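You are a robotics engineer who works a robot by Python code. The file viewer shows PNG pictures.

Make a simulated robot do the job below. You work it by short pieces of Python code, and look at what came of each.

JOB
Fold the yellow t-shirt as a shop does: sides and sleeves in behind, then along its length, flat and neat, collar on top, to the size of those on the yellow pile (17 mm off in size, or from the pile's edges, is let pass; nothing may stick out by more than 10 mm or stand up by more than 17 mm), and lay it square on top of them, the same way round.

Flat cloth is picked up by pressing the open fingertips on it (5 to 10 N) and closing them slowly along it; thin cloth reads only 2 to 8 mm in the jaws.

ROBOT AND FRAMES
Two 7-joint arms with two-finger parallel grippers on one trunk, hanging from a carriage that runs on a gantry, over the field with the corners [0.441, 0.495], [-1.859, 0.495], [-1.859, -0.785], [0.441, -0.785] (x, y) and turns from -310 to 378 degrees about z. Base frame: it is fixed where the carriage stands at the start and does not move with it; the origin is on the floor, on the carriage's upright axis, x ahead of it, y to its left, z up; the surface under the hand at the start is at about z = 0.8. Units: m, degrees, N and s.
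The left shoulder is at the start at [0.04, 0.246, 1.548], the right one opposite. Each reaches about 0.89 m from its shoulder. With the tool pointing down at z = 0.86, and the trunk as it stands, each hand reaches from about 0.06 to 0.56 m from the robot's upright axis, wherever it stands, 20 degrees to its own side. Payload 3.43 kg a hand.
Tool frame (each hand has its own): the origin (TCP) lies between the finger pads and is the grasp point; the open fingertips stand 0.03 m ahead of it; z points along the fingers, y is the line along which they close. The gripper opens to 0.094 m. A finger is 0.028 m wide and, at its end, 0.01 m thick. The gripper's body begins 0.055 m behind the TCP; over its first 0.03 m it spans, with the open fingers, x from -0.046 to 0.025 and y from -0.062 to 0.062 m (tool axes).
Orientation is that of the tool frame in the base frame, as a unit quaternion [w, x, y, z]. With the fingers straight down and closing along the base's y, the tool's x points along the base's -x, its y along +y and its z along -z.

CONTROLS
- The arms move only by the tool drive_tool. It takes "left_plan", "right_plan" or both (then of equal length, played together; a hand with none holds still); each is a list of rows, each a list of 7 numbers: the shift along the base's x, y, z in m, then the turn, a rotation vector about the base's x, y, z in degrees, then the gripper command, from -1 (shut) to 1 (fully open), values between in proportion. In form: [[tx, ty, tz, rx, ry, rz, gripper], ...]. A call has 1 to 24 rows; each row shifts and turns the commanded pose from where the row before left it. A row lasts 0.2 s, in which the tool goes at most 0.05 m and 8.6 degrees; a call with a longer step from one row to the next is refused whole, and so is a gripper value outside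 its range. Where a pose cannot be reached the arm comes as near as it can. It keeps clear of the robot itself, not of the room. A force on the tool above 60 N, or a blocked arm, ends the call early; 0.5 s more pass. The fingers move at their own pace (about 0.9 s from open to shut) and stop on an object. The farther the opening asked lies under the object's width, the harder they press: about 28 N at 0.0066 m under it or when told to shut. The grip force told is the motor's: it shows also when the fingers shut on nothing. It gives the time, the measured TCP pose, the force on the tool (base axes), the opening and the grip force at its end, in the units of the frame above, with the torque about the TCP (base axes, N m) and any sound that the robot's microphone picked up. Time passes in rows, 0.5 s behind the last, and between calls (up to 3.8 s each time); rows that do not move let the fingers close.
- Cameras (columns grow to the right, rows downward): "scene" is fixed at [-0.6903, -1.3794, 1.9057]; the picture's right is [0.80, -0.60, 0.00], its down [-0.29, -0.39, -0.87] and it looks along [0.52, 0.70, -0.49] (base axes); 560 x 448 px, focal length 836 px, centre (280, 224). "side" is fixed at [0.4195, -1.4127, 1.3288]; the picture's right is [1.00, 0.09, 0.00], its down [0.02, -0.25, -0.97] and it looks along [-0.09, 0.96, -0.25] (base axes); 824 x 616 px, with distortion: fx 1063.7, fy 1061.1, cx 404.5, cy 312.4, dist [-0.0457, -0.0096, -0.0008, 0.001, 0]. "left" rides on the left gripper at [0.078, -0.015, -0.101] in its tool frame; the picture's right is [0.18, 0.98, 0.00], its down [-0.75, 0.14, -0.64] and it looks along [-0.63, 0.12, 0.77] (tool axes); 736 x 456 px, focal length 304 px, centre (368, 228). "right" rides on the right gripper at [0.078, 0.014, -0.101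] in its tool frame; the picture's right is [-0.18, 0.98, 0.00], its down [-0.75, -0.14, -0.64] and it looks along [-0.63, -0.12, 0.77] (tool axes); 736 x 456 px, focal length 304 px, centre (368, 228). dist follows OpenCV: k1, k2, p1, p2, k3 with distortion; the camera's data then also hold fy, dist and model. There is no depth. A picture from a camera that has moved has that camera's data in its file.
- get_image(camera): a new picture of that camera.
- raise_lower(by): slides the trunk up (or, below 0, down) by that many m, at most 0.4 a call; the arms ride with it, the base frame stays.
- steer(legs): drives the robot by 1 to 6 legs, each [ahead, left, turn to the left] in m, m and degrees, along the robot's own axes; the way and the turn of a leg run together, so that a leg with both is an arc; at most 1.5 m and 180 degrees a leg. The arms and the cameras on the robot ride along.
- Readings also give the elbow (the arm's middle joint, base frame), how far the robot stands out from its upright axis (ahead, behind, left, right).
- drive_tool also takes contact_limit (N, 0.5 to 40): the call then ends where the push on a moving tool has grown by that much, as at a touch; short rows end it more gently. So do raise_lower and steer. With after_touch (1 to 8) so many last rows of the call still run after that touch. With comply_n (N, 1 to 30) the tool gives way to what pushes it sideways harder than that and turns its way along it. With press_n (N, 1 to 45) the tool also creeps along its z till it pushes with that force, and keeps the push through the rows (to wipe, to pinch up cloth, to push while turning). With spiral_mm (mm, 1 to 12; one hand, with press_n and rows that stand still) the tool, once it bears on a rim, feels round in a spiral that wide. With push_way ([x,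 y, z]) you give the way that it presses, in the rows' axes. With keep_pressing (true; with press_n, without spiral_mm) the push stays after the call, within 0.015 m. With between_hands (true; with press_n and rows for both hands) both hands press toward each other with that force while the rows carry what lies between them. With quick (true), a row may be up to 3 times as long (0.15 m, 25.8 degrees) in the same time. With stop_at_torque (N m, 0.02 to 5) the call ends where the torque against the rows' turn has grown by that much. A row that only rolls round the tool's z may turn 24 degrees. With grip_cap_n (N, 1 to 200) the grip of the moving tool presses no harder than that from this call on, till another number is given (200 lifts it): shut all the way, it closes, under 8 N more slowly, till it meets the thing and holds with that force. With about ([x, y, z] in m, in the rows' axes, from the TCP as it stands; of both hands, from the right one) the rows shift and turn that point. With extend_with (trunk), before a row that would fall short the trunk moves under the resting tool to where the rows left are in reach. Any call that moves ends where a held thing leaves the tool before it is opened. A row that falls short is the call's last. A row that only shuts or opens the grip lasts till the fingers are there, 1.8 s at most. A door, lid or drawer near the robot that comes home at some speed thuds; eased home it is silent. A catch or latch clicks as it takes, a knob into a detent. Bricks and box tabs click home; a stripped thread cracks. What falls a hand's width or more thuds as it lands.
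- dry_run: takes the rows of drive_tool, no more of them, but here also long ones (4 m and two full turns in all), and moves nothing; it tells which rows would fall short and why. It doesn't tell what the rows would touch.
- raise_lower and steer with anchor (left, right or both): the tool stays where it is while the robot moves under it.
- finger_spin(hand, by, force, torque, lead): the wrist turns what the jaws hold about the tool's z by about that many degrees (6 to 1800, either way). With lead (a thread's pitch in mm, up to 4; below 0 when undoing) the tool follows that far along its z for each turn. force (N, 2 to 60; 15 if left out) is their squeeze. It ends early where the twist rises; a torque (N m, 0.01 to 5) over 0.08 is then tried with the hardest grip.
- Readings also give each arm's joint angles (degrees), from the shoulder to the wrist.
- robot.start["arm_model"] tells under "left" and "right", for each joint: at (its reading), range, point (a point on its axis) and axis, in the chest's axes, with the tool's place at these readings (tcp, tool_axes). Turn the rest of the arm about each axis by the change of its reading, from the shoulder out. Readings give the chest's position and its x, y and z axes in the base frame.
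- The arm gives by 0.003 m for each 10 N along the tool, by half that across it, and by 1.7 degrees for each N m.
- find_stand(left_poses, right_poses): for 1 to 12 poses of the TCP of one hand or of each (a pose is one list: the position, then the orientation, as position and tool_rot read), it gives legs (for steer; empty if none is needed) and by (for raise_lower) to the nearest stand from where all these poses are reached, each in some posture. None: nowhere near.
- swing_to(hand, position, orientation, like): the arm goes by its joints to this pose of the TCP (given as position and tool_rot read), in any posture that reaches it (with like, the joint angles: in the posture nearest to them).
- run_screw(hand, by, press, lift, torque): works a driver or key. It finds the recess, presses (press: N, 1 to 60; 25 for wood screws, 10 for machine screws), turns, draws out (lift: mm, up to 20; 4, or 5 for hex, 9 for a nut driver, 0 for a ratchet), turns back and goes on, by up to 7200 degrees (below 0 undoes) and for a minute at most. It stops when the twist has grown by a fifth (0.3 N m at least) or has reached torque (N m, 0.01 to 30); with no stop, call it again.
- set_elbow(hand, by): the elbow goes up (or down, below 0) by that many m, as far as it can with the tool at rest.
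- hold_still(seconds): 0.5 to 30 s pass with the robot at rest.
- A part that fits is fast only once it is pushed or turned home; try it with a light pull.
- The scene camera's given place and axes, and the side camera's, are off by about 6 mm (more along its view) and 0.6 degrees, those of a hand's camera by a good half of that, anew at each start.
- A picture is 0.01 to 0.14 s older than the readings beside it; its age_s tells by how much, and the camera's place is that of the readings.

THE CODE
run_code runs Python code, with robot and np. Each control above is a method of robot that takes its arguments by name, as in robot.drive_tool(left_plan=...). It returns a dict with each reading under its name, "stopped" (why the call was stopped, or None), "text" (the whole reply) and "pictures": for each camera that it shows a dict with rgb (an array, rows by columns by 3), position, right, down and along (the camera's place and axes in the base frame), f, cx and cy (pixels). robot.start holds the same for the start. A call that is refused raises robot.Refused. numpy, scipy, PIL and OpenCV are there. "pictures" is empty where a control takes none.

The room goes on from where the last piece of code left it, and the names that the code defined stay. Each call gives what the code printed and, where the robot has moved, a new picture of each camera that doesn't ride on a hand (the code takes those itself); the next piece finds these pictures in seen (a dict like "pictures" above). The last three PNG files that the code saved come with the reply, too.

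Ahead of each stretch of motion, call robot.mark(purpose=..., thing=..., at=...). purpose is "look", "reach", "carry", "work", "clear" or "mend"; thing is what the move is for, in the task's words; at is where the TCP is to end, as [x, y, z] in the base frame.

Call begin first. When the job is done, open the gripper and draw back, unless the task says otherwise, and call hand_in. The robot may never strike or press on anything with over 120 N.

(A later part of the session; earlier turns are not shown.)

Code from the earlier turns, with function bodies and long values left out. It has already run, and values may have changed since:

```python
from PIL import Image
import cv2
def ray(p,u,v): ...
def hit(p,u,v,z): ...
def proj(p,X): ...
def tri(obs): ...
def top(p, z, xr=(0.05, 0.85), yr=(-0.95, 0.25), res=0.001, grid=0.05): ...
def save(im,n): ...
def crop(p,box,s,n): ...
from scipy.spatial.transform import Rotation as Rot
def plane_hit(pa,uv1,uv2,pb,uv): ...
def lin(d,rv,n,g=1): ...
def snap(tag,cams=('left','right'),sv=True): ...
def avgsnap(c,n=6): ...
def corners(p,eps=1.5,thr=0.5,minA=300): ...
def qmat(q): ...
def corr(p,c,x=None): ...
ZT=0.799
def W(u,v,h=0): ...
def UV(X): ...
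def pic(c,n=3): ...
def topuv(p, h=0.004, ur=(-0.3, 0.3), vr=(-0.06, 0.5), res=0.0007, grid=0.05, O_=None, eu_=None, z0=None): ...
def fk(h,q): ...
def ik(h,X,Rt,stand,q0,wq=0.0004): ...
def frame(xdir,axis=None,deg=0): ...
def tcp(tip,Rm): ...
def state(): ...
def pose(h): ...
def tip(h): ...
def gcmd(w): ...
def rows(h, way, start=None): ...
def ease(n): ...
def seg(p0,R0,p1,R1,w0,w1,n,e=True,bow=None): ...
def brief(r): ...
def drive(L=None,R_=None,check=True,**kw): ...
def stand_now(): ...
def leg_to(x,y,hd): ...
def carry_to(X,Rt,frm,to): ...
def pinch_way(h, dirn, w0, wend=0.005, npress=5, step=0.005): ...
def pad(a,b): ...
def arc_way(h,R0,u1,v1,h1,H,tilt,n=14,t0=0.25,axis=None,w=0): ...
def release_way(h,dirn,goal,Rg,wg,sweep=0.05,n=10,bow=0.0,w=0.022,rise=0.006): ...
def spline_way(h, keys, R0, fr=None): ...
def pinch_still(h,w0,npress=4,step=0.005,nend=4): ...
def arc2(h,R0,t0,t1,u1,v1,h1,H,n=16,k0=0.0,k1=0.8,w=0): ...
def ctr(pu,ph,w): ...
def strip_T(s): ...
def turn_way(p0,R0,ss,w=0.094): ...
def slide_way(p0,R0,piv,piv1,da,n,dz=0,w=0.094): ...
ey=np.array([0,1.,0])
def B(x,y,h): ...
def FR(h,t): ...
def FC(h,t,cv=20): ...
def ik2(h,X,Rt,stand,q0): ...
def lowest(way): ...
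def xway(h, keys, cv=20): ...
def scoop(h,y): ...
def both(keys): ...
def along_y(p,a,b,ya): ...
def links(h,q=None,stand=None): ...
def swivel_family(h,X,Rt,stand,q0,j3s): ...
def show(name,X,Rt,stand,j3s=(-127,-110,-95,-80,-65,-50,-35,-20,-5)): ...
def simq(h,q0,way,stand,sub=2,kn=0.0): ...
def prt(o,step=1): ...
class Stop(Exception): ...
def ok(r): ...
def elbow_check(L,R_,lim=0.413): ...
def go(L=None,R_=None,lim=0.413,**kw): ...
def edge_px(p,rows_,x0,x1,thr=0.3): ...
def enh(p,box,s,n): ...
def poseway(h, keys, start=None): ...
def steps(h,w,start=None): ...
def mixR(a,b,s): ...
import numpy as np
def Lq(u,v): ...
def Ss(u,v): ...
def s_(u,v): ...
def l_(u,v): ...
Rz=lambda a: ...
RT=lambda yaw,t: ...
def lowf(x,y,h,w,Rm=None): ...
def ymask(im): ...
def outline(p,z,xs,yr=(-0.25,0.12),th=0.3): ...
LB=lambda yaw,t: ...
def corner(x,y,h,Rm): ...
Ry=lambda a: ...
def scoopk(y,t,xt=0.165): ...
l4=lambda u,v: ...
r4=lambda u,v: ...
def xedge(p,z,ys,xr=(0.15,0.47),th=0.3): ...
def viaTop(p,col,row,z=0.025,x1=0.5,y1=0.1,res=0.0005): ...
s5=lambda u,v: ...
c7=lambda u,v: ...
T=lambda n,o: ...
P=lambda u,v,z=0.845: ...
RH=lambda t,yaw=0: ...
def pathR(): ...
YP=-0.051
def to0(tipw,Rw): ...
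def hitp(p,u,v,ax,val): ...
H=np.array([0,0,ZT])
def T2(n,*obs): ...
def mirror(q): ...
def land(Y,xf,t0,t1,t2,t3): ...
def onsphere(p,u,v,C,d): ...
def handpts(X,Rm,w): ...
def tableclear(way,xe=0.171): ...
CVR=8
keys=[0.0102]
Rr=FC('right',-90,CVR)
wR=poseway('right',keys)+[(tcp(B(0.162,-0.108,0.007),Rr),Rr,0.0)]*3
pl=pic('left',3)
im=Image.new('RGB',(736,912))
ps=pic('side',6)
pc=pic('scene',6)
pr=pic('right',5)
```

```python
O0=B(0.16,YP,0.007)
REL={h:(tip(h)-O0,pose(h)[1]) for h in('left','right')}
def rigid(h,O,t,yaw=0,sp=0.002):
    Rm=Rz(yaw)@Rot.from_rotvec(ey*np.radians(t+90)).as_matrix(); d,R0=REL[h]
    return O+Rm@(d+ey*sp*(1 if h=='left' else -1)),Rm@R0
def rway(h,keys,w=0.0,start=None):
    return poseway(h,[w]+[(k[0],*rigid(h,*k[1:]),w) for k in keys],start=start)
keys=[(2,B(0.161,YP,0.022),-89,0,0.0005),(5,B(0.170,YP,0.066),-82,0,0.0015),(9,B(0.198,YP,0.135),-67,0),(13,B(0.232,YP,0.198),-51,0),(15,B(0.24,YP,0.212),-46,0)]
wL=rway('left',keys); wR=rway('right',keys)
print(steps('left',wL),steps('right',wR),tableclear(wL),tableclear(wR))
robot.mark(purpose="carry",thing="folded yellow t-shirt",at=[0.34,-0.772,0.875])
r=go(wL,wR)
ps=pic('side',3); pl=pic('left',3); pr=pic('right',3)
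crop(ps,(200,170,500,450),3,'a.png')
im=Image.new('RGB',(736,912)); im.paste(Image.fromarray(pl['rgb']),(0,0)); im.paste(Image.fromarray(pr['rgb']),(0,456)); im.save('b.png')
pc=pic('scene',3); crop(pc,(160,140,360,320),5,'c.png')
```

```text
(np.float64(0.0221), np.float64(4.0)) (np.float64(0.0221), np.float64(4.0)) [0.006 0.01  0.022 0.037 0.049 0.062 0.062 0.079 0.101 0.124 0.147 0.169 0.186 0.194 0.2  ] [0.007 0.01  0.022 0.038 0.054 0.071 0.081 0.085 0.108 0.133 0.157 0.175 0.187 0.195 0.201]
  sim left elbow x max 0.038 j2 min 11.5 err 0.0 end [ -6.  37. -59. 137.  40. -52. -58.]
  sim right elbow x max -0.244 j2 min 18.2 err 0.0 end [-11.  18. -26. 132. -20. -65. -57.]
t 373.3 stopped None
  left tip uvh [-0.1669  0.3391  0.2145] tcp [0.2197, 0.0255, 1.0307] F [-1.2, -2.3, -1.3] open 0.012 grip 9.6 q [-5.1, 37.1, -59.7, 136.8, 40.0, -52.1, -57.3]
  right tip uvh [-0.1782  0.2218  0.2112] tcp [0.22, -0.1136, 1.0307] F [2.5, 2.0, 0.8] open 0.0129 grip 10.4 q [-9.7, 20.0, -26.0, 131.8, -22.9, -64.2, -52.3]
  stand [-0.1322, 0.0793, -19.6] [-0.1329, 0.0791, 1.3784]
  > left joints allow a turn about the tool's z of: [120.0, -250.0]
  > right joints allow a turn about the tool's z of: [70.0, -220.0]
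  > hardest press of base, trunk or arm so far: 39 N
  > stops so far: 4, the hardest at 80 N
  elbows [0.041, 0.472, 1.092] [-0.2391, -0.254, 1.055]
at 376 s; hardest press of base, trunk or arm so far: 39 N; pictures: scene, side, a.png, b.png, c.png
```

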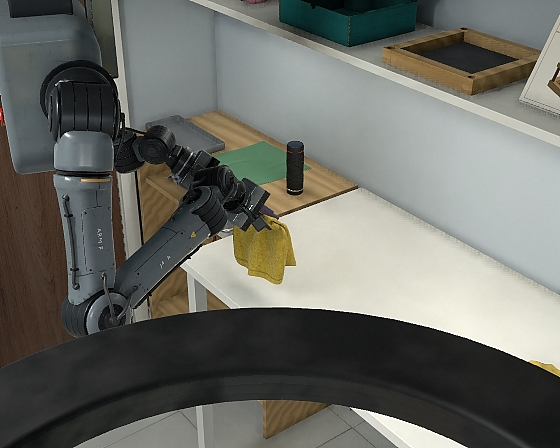

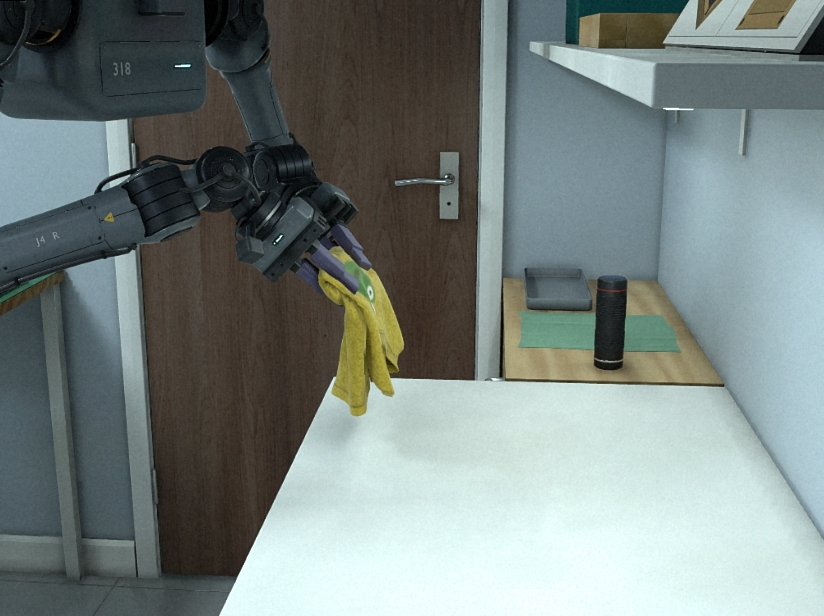

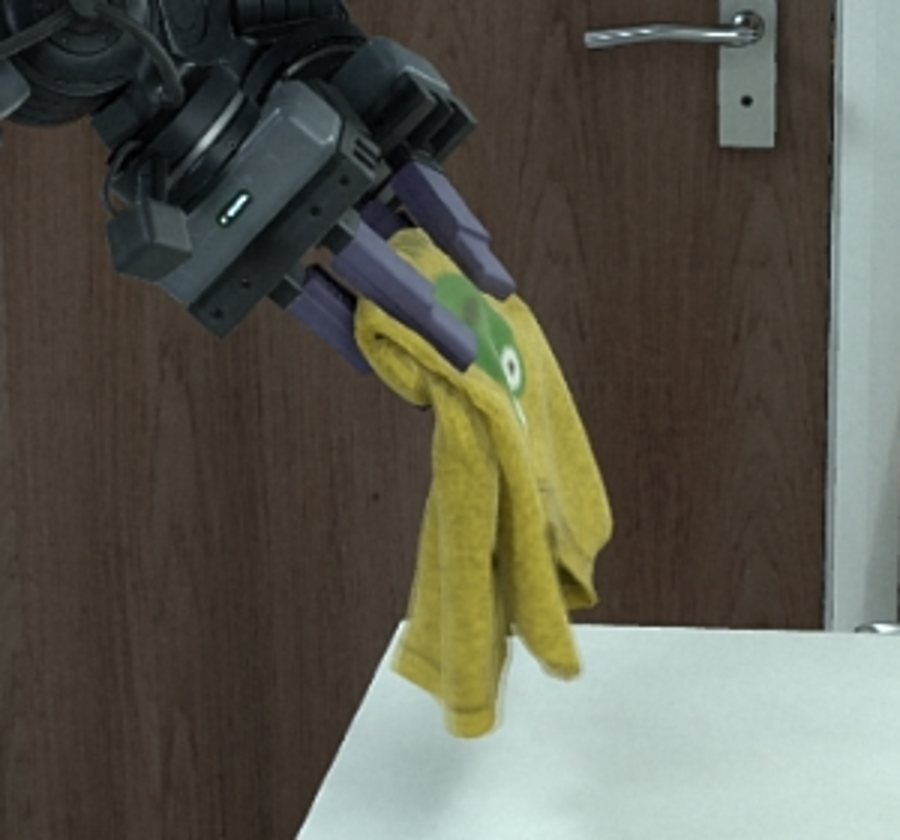

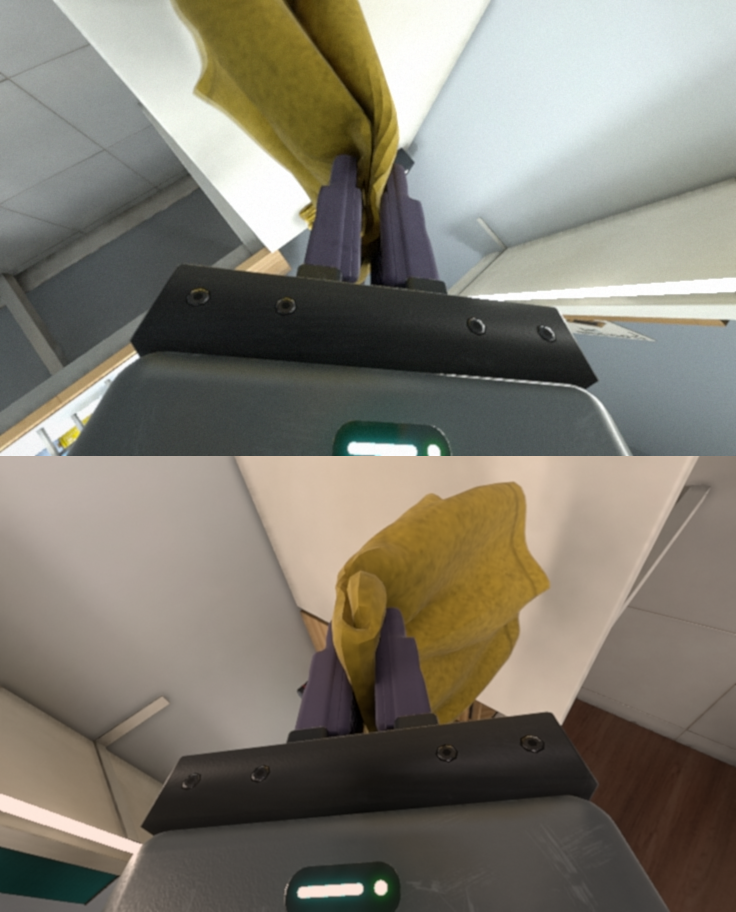

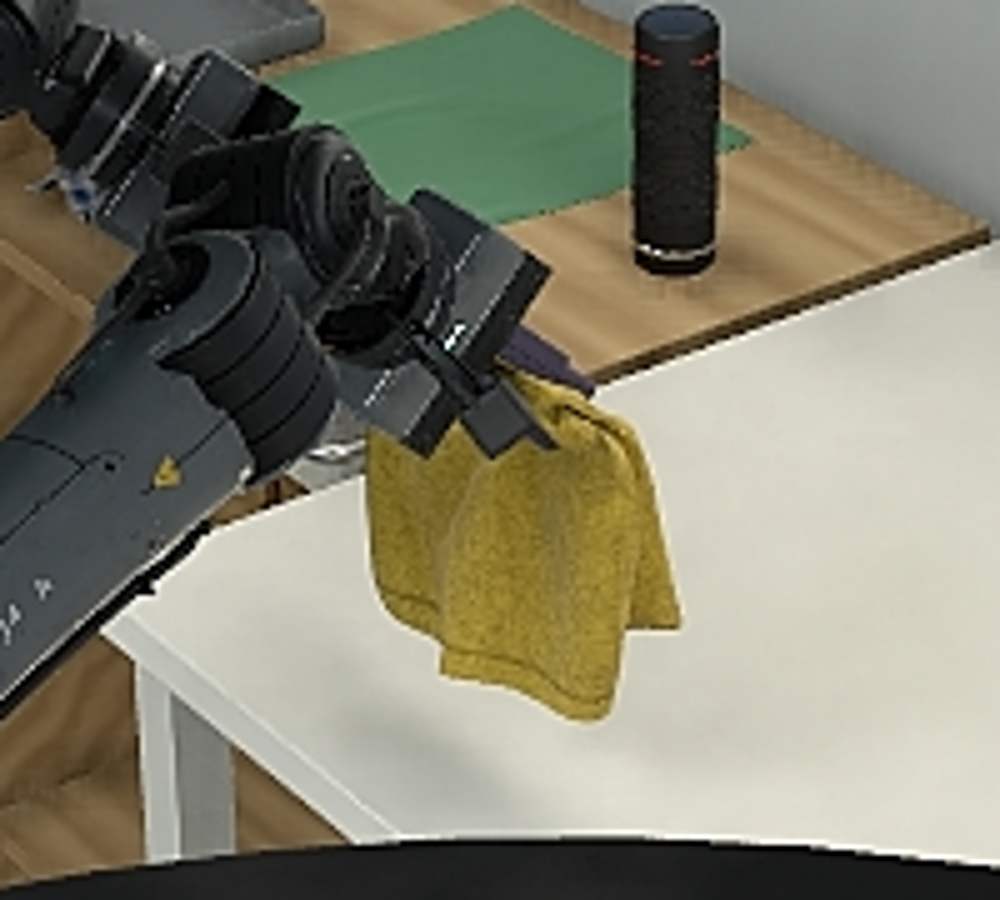

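```python
ps=pic('side',4); pc=pic('scene',4); pr=pic('right',4); pl=pic('left',4)
a=T2('hem R',(ps,356.7,416),(pc,279,284),(pr,515,27))
b=T2('hem ridge',(ps,331.3,392.7),(pc,248.2,274.4),(pr,549,131))
c=T2('hem L?',(pc,237,261.6),(pr,516,188))
T2('sh R',(ps,200+575/3,170+678/3),(pc,160+682/5,140+628/5),(pr,432,38))
print(np.linalg.norm(a-b),np.linalg.norm(b-c))
crop(pr,(320,10,570,290),4,'a.png'); crop(pl,(160,0,440,290),4,'b.png'); crop(ps,(305,230,425,425),6,'c.png')
```

```text
hem R [ 0.251  -0.1253  0.0525] [np.float64(0.8), np.float64(0.6), np.float64(1.2)]
hem ridge [ 0.2093 -0.0635  0.0622] [np.float64(0.5), np.float64(0.3), np.float64(0.9)]
hem L? [0.2257 0.0059 0.055 ] [np.float64(0.2), np.float64(0.6)]
sh R [ 0.2978 -0.1264  0.0826] [np.float64(0.6), np.float64(0.4), np.float64(0.5)]
0.07517365659077697 0.07170870153710883
at 376 s; hardest press of base, trunk or arm so far: 39 N; pictures: a.png, b.png, c.png
```

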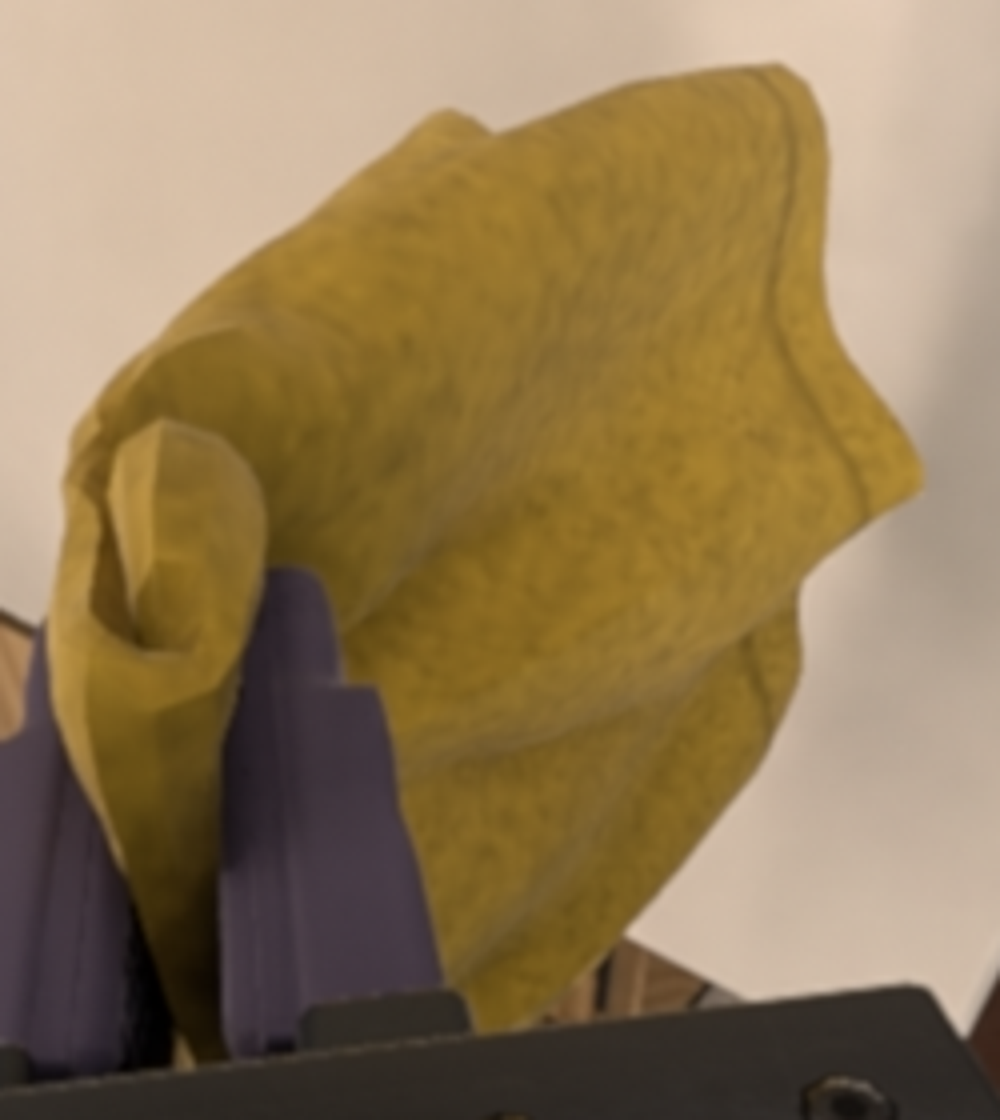

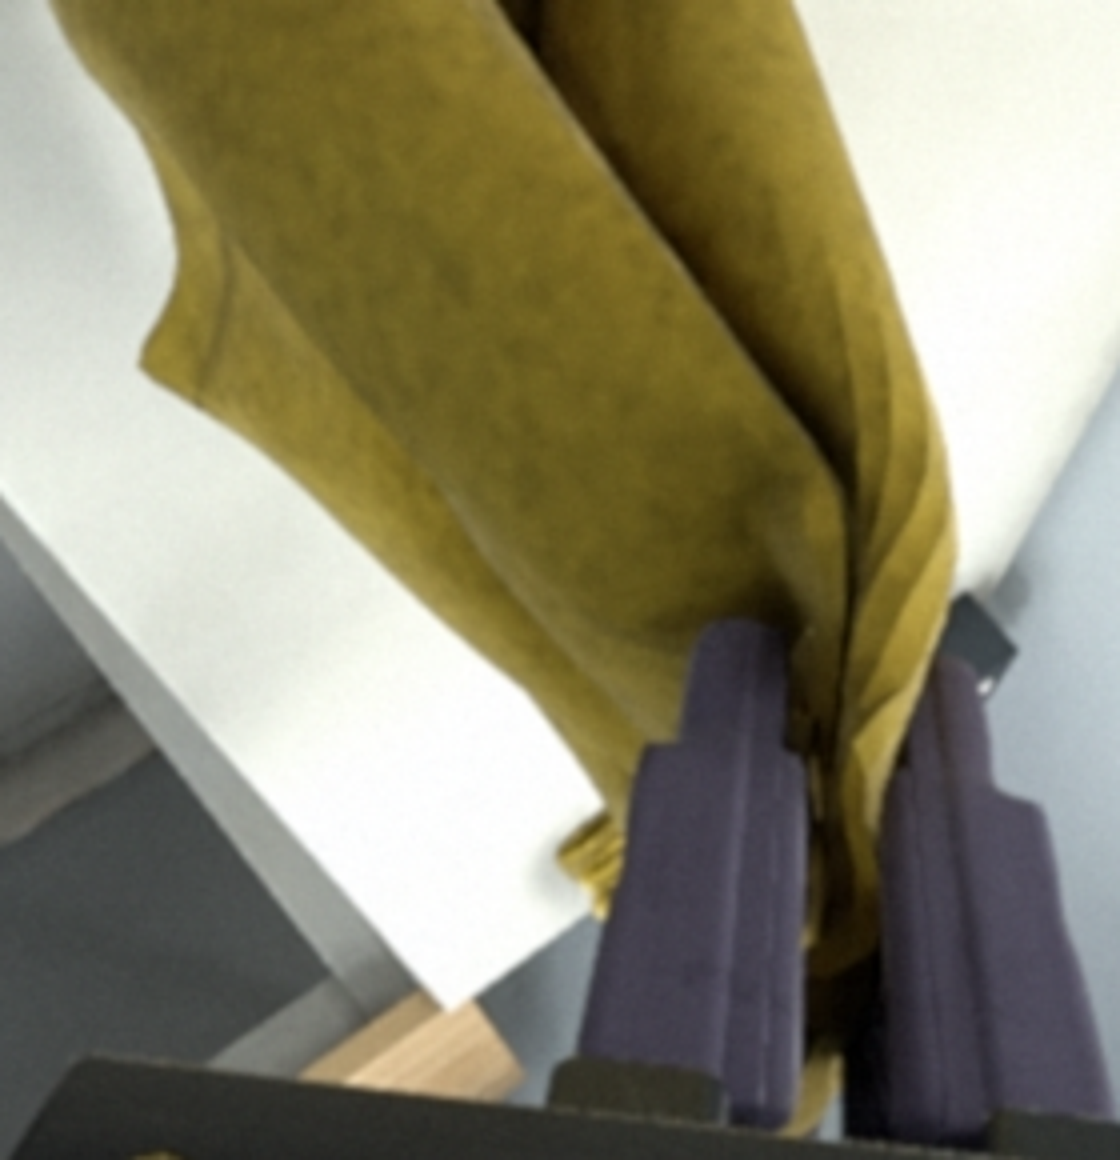

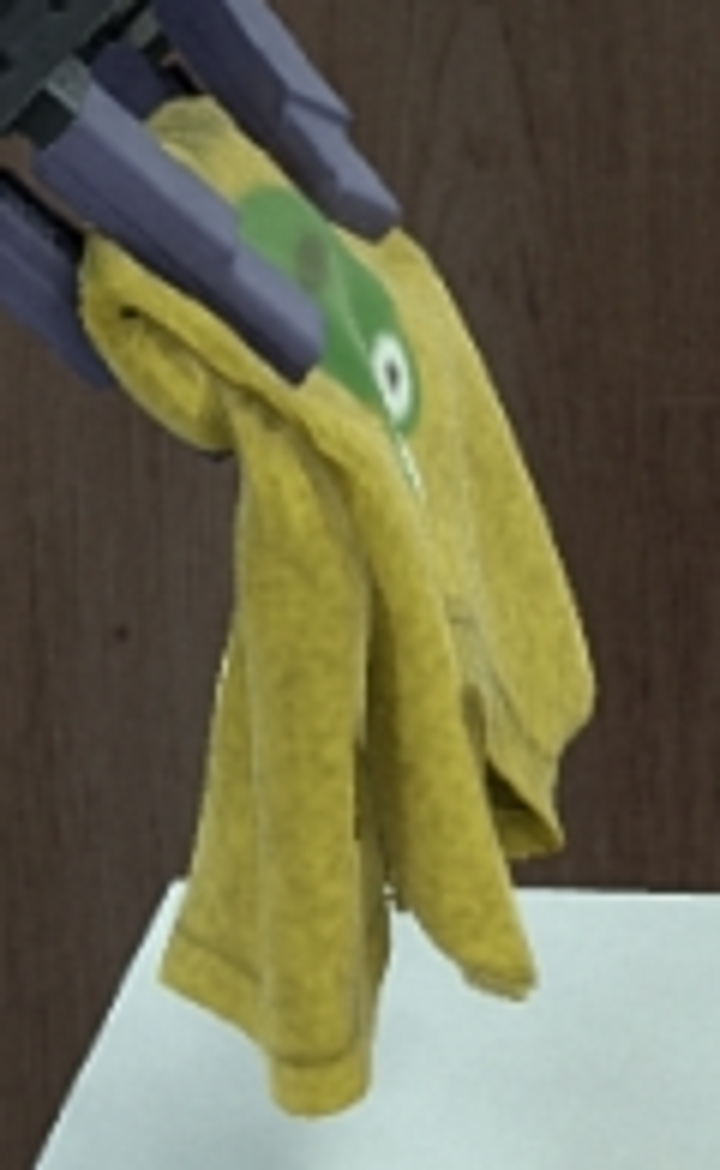

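```python
REL0={h:(v[0].copy(),v[1].copy()) for h,v in REL.items()}
def splay(aL,aR,dL=0,dR=0):
    for h,a,piv,d in (('left',aL,np.array([-0.047,0.08,0]),dL),('right',-aR,np.array([-0.047,-0.065,0]),-dR)):
        d0,R0=REL0[h]; REL[h]=(piv+Rz(a)@(d0-piv)+ey*d,Rz(a)@R0)
splay(4,4,0.001,0.001)
keys=[(4,B(0.243,YP,0.216),-43,0)]
wL=rway('left',keys); wR=rway('right',keys)
r=go(wL,wR)
r=ok(robot.hold_still(seconds=0.5))
ps=pic('side',3); pl=pic('left',3); pr=pic('right',3)
crop(ps,(305,230,425,425),5,'a.png')
im=Image.new('RGB',(736,912)); im.paste(Image.fromarray(pl['rgb']),(0,0)); im.paste(Image.fromarray(pr['rgb']),(0,456)); im.save('b.png')
pc=pic('scene',3); crop(pc,(160,140,360,320),5,'c.png')
```

```text
sim left elbow x max 0.04 j2 min 32.3 err 0.0 end [ -4.  32. -60. 137.  49. -59. -66.]
  sim right elbow x max -0.216 j2 min 20.3 err 0.0 end [ -4.  23. -33. 132. -15. -72. -53.]
t 377.3 stopped None
  left tip uvh [-0.1619  0.3413  0.2173] tcp [0.2243, 0.0266, 1.035] F [-2.1, -2.4, 0.6] open 0.012 grip 9.9 q [-4.5, 31.8, -59.8, 137.2, 49.4, -58.6, -67.4]
  right tip uvh [-0.1759  0.2168  0.2143] tcp [0.2239, -0.1159, 1.0351] F [1.3, 2.7, 0.3] open 0.0129 grip 11.1 q [-4.2, 22.7, -33.5, 131.8, -12.7, -72.3, -54.4]
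  stand [-0.1322, 0.0793, -19.6] [-0.133, 0.079, 1.3784]
  > left joints allow a turn about the tool's z of: [120.0, -210.0]
  > right joints allow a turn about the tool's z of: [120.0, -250.0]
  > hardest press of base, trunk or arm so far: 39 N
  > stops so far: 4, the hardest at 80 N
  elbows [0.034, 0.446, 1.076] [-0.215, -0.276, 1.058]
t 377.9 stopped None
  left tip uvh [-0.1619  0.3409  0.2173] tcp [0.2244, 0.0262, 1.035] F [-2.1, -2.1, 0.7] open 0.012 grip 9.7 q [-4.5, 31.9, -59.8, 137.2, 49.3, -58.6, -67.4]
  right tip uvh [-0.1758  0.2163  0.2145] tcp [0.224, -0.1164, 1.0353] F [0.8, 2.9, 0.0] open 0.0129 grip 11.0 q [-4.2, 22.8, -33.5, 131.8, -12.7, -72.2, -54.4]
  stand [-0.1322, 0.0793, -19.6] [-0.1329, 0.0787, 1.3785]
  > hardest press of base, trunk or arm so far: 39 N
  > stops so far: 4, the hardest at 80 N
  elbows [0.034, 0.446, 1.076] [-0.215, -0.276, 1.058]
at 379 s; hardest press of base, trunk or arm so far: 39 N; pictures: scene, side, a.png, b.png, c.png
```

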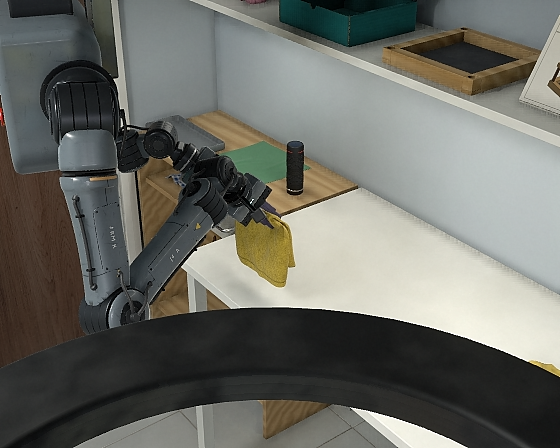

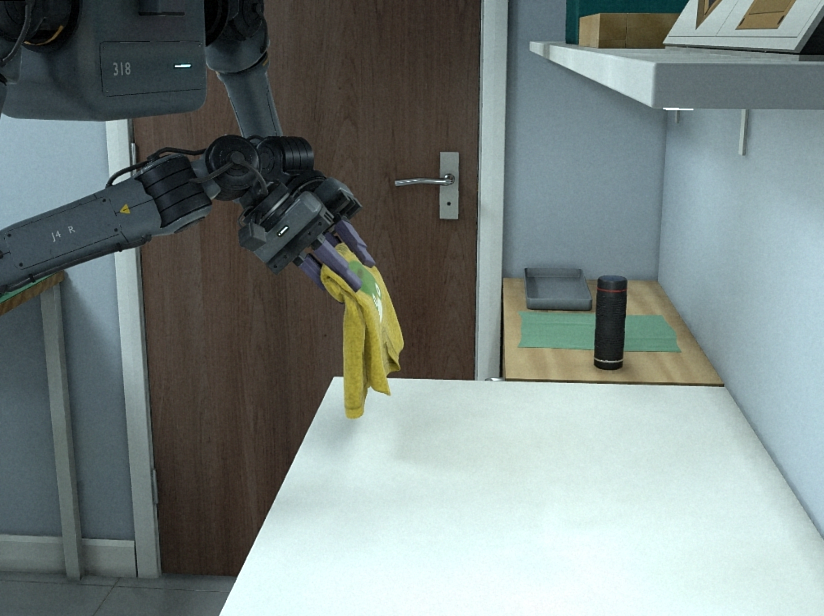

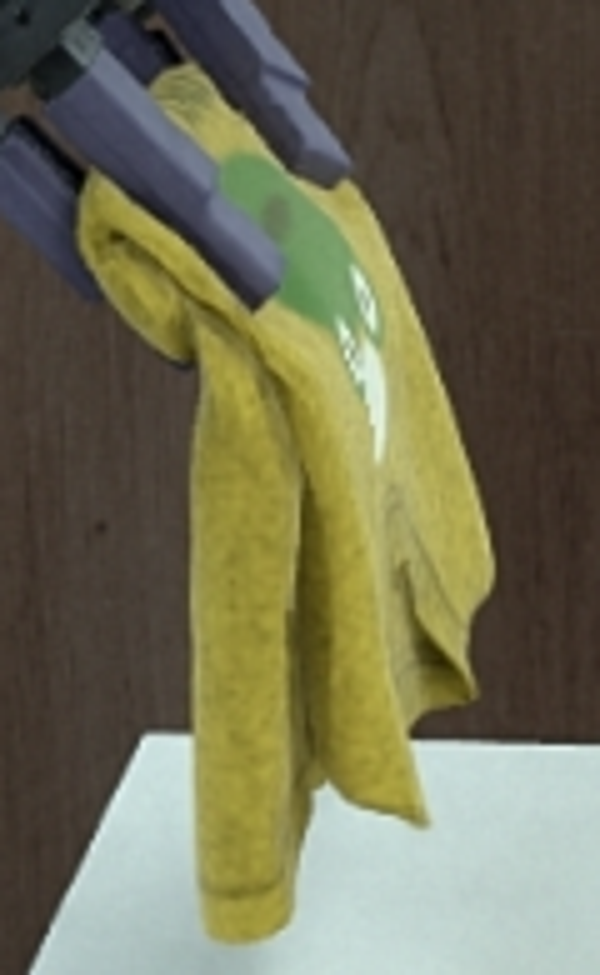

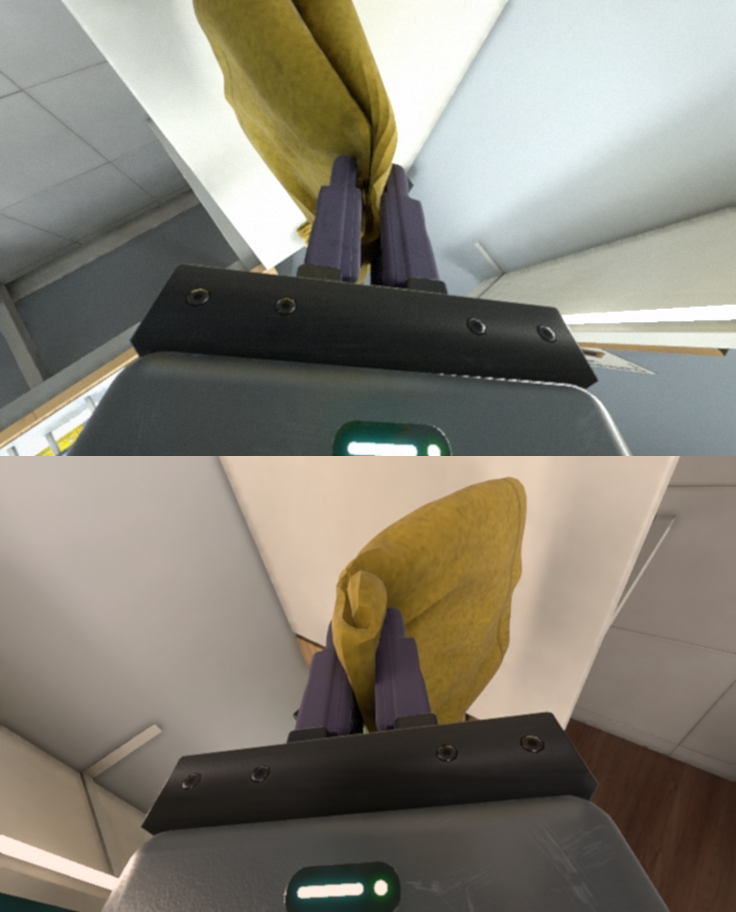

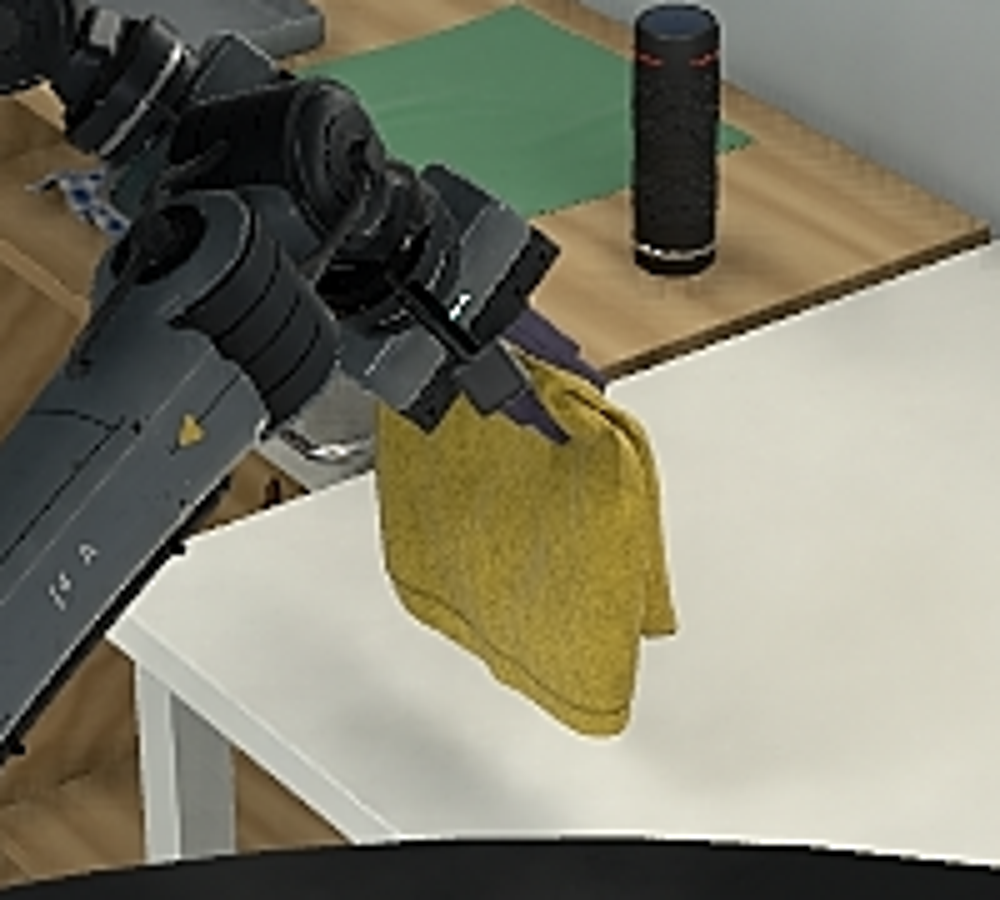

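```python
a=T2('hem R',(ps,354,418.6),(pc,281,287.4),(pr,518,23))
c=T2('hem L',(pc,239.5,260),(pr,507,188))
T2('sh R',(ps,305+425/5,230+825/5),(pc,160+677/5,140+633/5))
PA=14.8; PO=np.array([0.312,-0.780,ZT])
def PP(a,l,h): return PO+Rz(PA)@np.array([a,l,h])
sx,sy,_=PP(-0.243,0.13,0); lg=leg_to(sx,sy,PA-19.8); print(sx,sy,lg)
r=ok(robot.raise_lower(by=0.03))
r=ok(robot.steer(legs=[lg]))
x_,y_,h_=stand_now(); stn=(x_,y_,h_,state()['chest position'][2]-1.548); print(stn)
pl=pic('left',4); pr=pic('right',4)
Image.fromarray(pl['rgb']).resize((1472,912),Image.BICUBIC).save('a.png'); Image.fromarray(pr['rgb']).resize((1472,912),Image.BICUBIC).save('b.png')
```

```text
hem R [ 0.2468 -0.1399  0.0529] [np.float64(3.0), np.float64(1.0), np.float64(4.9)]
hem L [ 0.2273 -0.0107  0.0655] [np.float64(2.3), np.float64(5.8)]
sh R [ 0.2949 -0.1275  0.0831] [np.float64(0.6), np.float64(0.3)]
0.04385396803746361 -0.7163862786598174 [0.3444237512358718, -0.7405979812070055, 14.815695708985242]
t 379.9 stopped None
  left tip uvh [-0.1625  0.3414  0.2461] tcp [0.2237, 0.0266, 1.0638] F [-2.5, -1.6, 0.5] open 0.012 grip 9.8 q [-3.9, 32.5, -60.6, 137.0, 49.5, -58.4, -66.6]
  right tip uvh [-0.176   0.2162  0.2443] tcp [0.2238, -0.1165, 1.0651] F [0.5, 2.3, -1.4] open 0.0129 grip 11.0 q [-4.3, 22.8, -33.6, 131.7, -12.1, -72.1, -55.0]
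  stand [-0.1322, 0.0793, -19.6] [-0.133, 0.0787, 1.409]
  > hardest press of base, trunk or arm so far: 39 N
  > stops so far: 4, the hardest at 80 N
  elbows [0.037, 0.448, 1.108] [-0.216, -0.276, 1.089]
t 384.7 stopped None
  left tip uvh [-0.07   -0.3744  0.2467] tcp [0.4061, -0.6759, 1.0645] F [-1.5, -2.3, -1.4] open 0.012 grip 11.1 q [-3.8, 32.5, -60.5, 137.0, 49.3, -58.5, -66.5]
  right tip uvh [-0.051  -0.4986  0.2448] tcp [0.4428, -0.814, 1.0655] F [0.0, 0.8, -1.7] open 0.0129 grip 10.6 q [-4.3, 22.7, -33.6, 131.7, -12.1, -72.2, -55.0]
  stand [0.0444, -0.7218, -4.9] [0.0476, -0.7181, 1.409]
  > hardest press of base, trunk or arm so far: 39 N
  > stops so far: 4, the hardest at 80 N
  elbows [0.116, -0.317, 1.108] [0.059, -1.081, 1.089]
(0.0476, -0.7181, np.float64(-4.778392333311817), -0.139)
at 386 s; hardest press of base, trunk or arm so far: 39 N; pictures: scene, side, a.png, b.png
```

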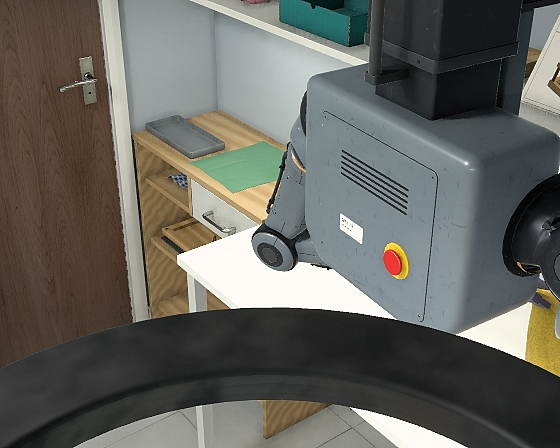

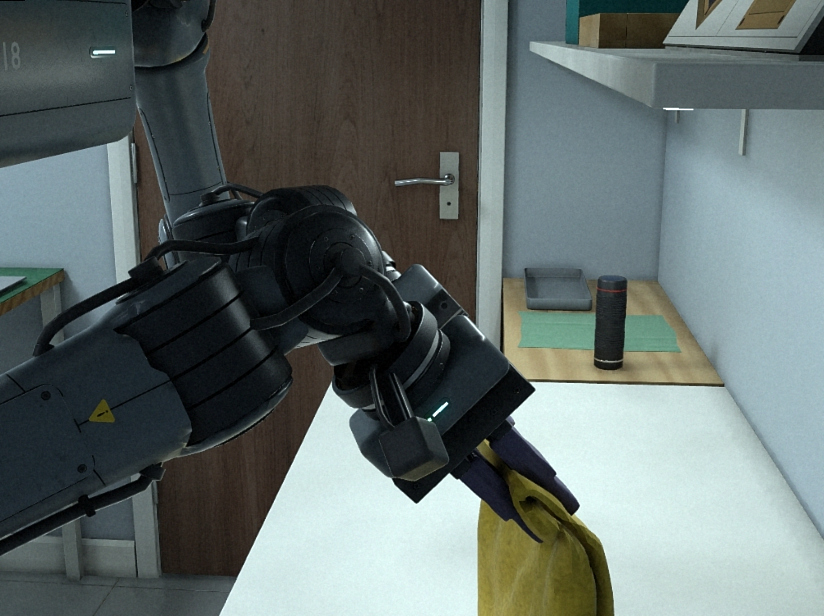

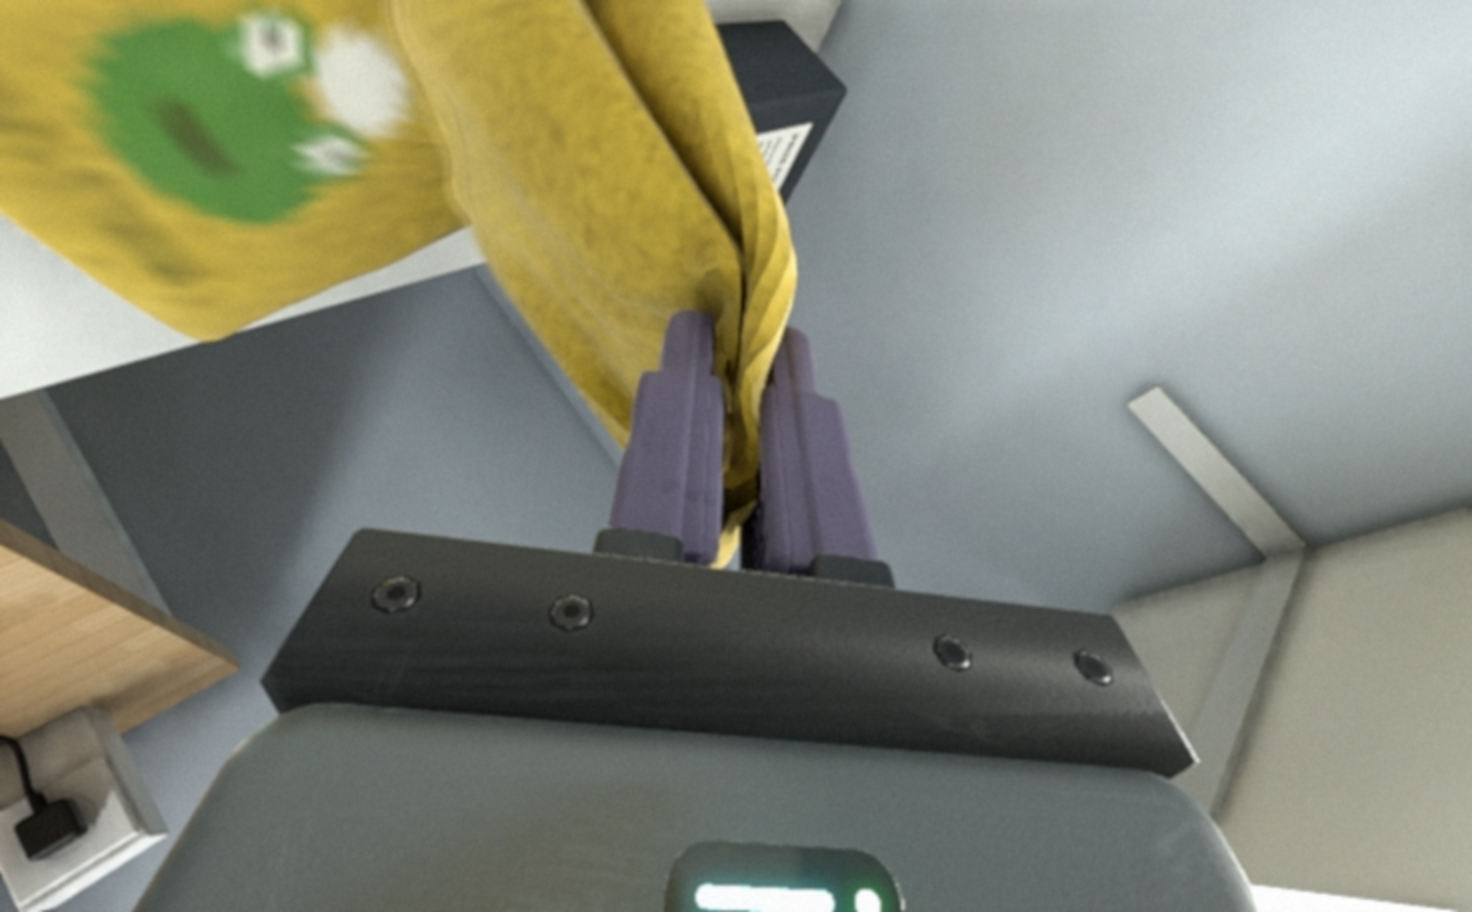

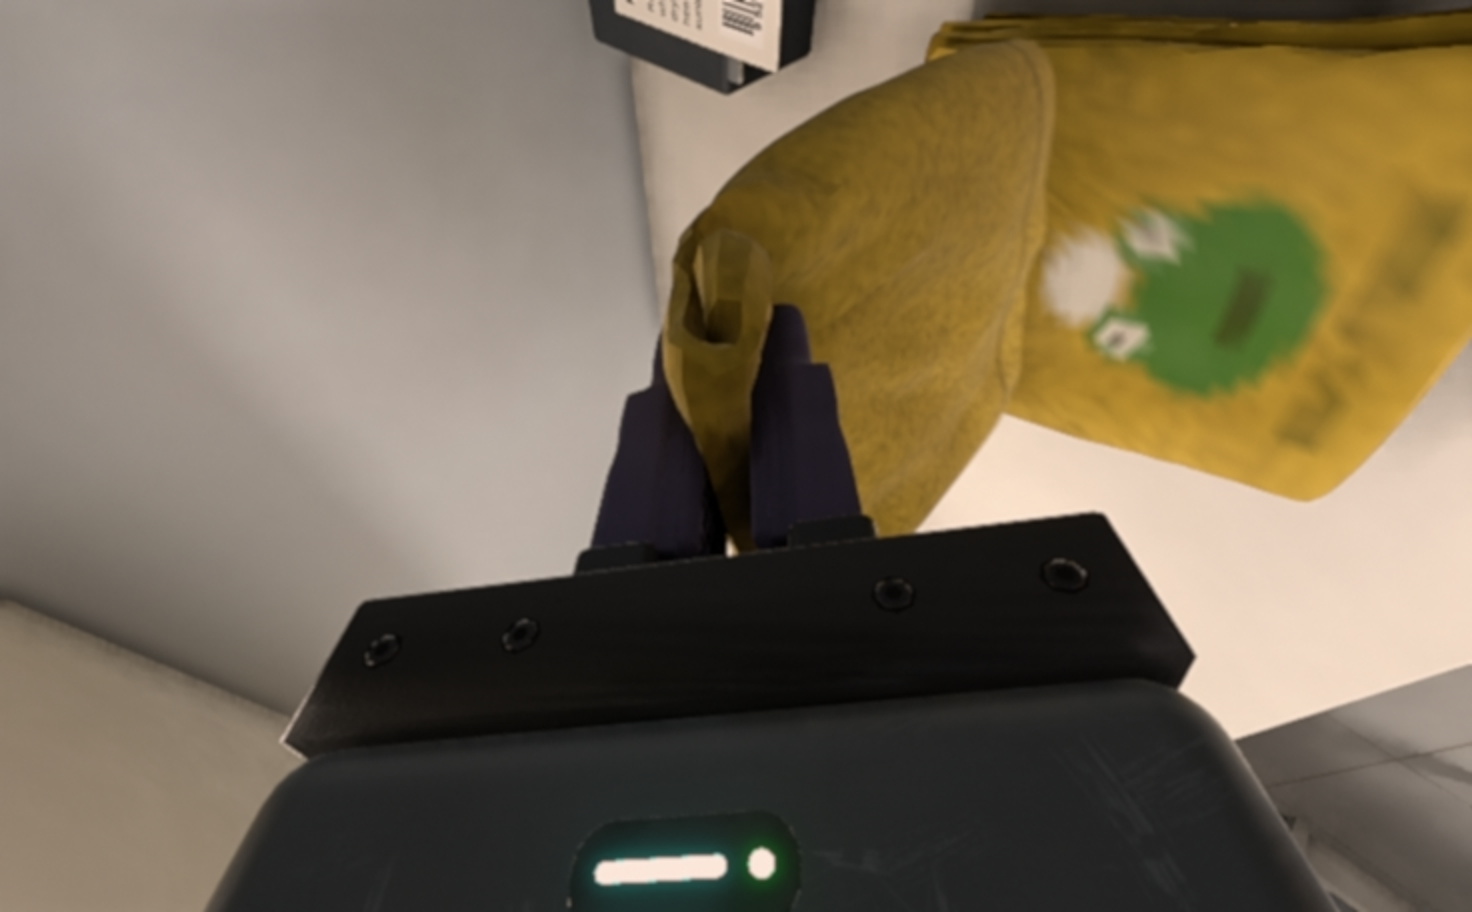

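```python
def toP(X): return Rz(-PA)@(np.array(X)-PO)
def TP(n,*obs):
    X,e=tri(list(obs)); print(n,'alh',toP(X).round(4),[float(np.round(np.linalg.norm(k),1)) for k in e]); return X
f=lambda u,v:((u+.5)/2-.5,(v+.5)/2-.5)
TP('mouth',(pl,*f(194,137)),(pr,*f(1241,309)))
TP('eyeL',(pl,*f(272,38)),(pr,*f(1117,340)))
TP('eyeR',(pl,*f(325,152)),(pr,*f(1155,235)))
TP('hat',(pl,*f(362,83)),(pr,*f(1083,277)))
def topP(p,h,ar=(-0.05,0.27),lr=(-0.14,0.14),res=0.0004,box=True):
    As=np.arange(ar[1],ar[0],-res); Ls=np.arange(lr[1],lr[0],-res); L_,A_=np.meshgrid(Ls,As)
    W=PO+np.stack([A_,L_,np.full_like(A_,h)],-1)@Rz(PA).T
    uv=proj(p,W).astype(np.float32); im=cv2.remap(np.ascontiguousarray(p['rgb']),uv[...,0],uv[...,1],cv2.INTER_CUBIC); ov=im.copy()
    for a in np.arange(np.ceil(ar[0]/.02)*.02,ar[1],0.02):
        r_=int(round((ar[1]-a)/res)); cv2.line(ov,(0,r_),(im.shape[1],r_),(0,0,255),1)
    for l in np.arange(np.ceil(lr[0]/.02)*.02,lr[1],0.02):
        c_=int(round((lr[1]-l)/res)); cv2.line(ov,(c_,0),(c_,im.shape[0]),(0,0,255),1)
    im=cv2.addWeighted(im,0.78,ov,0.22,0)
    for a in np.arange(np.ceil(ar[0]/.02)*.02,ar[1],0.02): cv2.putText(im,f'{a:.2f}',(2,int(round((ar[1]-a)/res))-2),0,0.4,(255,0,0),1)
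    for l in np.arange(np.ceil(lr[0]/.02)*.02,lr[1],0.02): cv2.putText(im,f'{l:.2f}',(int(round((lr[1]-l)/res))-16,12),0,0.36,(255,0,0),1)
    return im
save(np.hstack([topP(pl,0.052),topP(pr,0.052)]),'a.png')
PILE0=dict(pl=pl,pr=pr)
print(toP(tip('left')),toP(tip('right')))
```

```text
mouth alh [0.0571 0.003  0.0576] [0.0, 0.0]
eyeL alh [0.095  0.0275 0.06  ] [0.4, 0.3]
eyeR alh [ 0.0921 -0.0207  0.0573] [0.9, 1.0]
hat alh [0.1152 0.0019 0.0583] [0.3, 0.3]
[0.1352 0.0612 0.2467] [ 0.1384 -0.0644  0.2448]
at 386 s; hardest press of base, trunk or arm so far: 39 N; pictures: a.png
```

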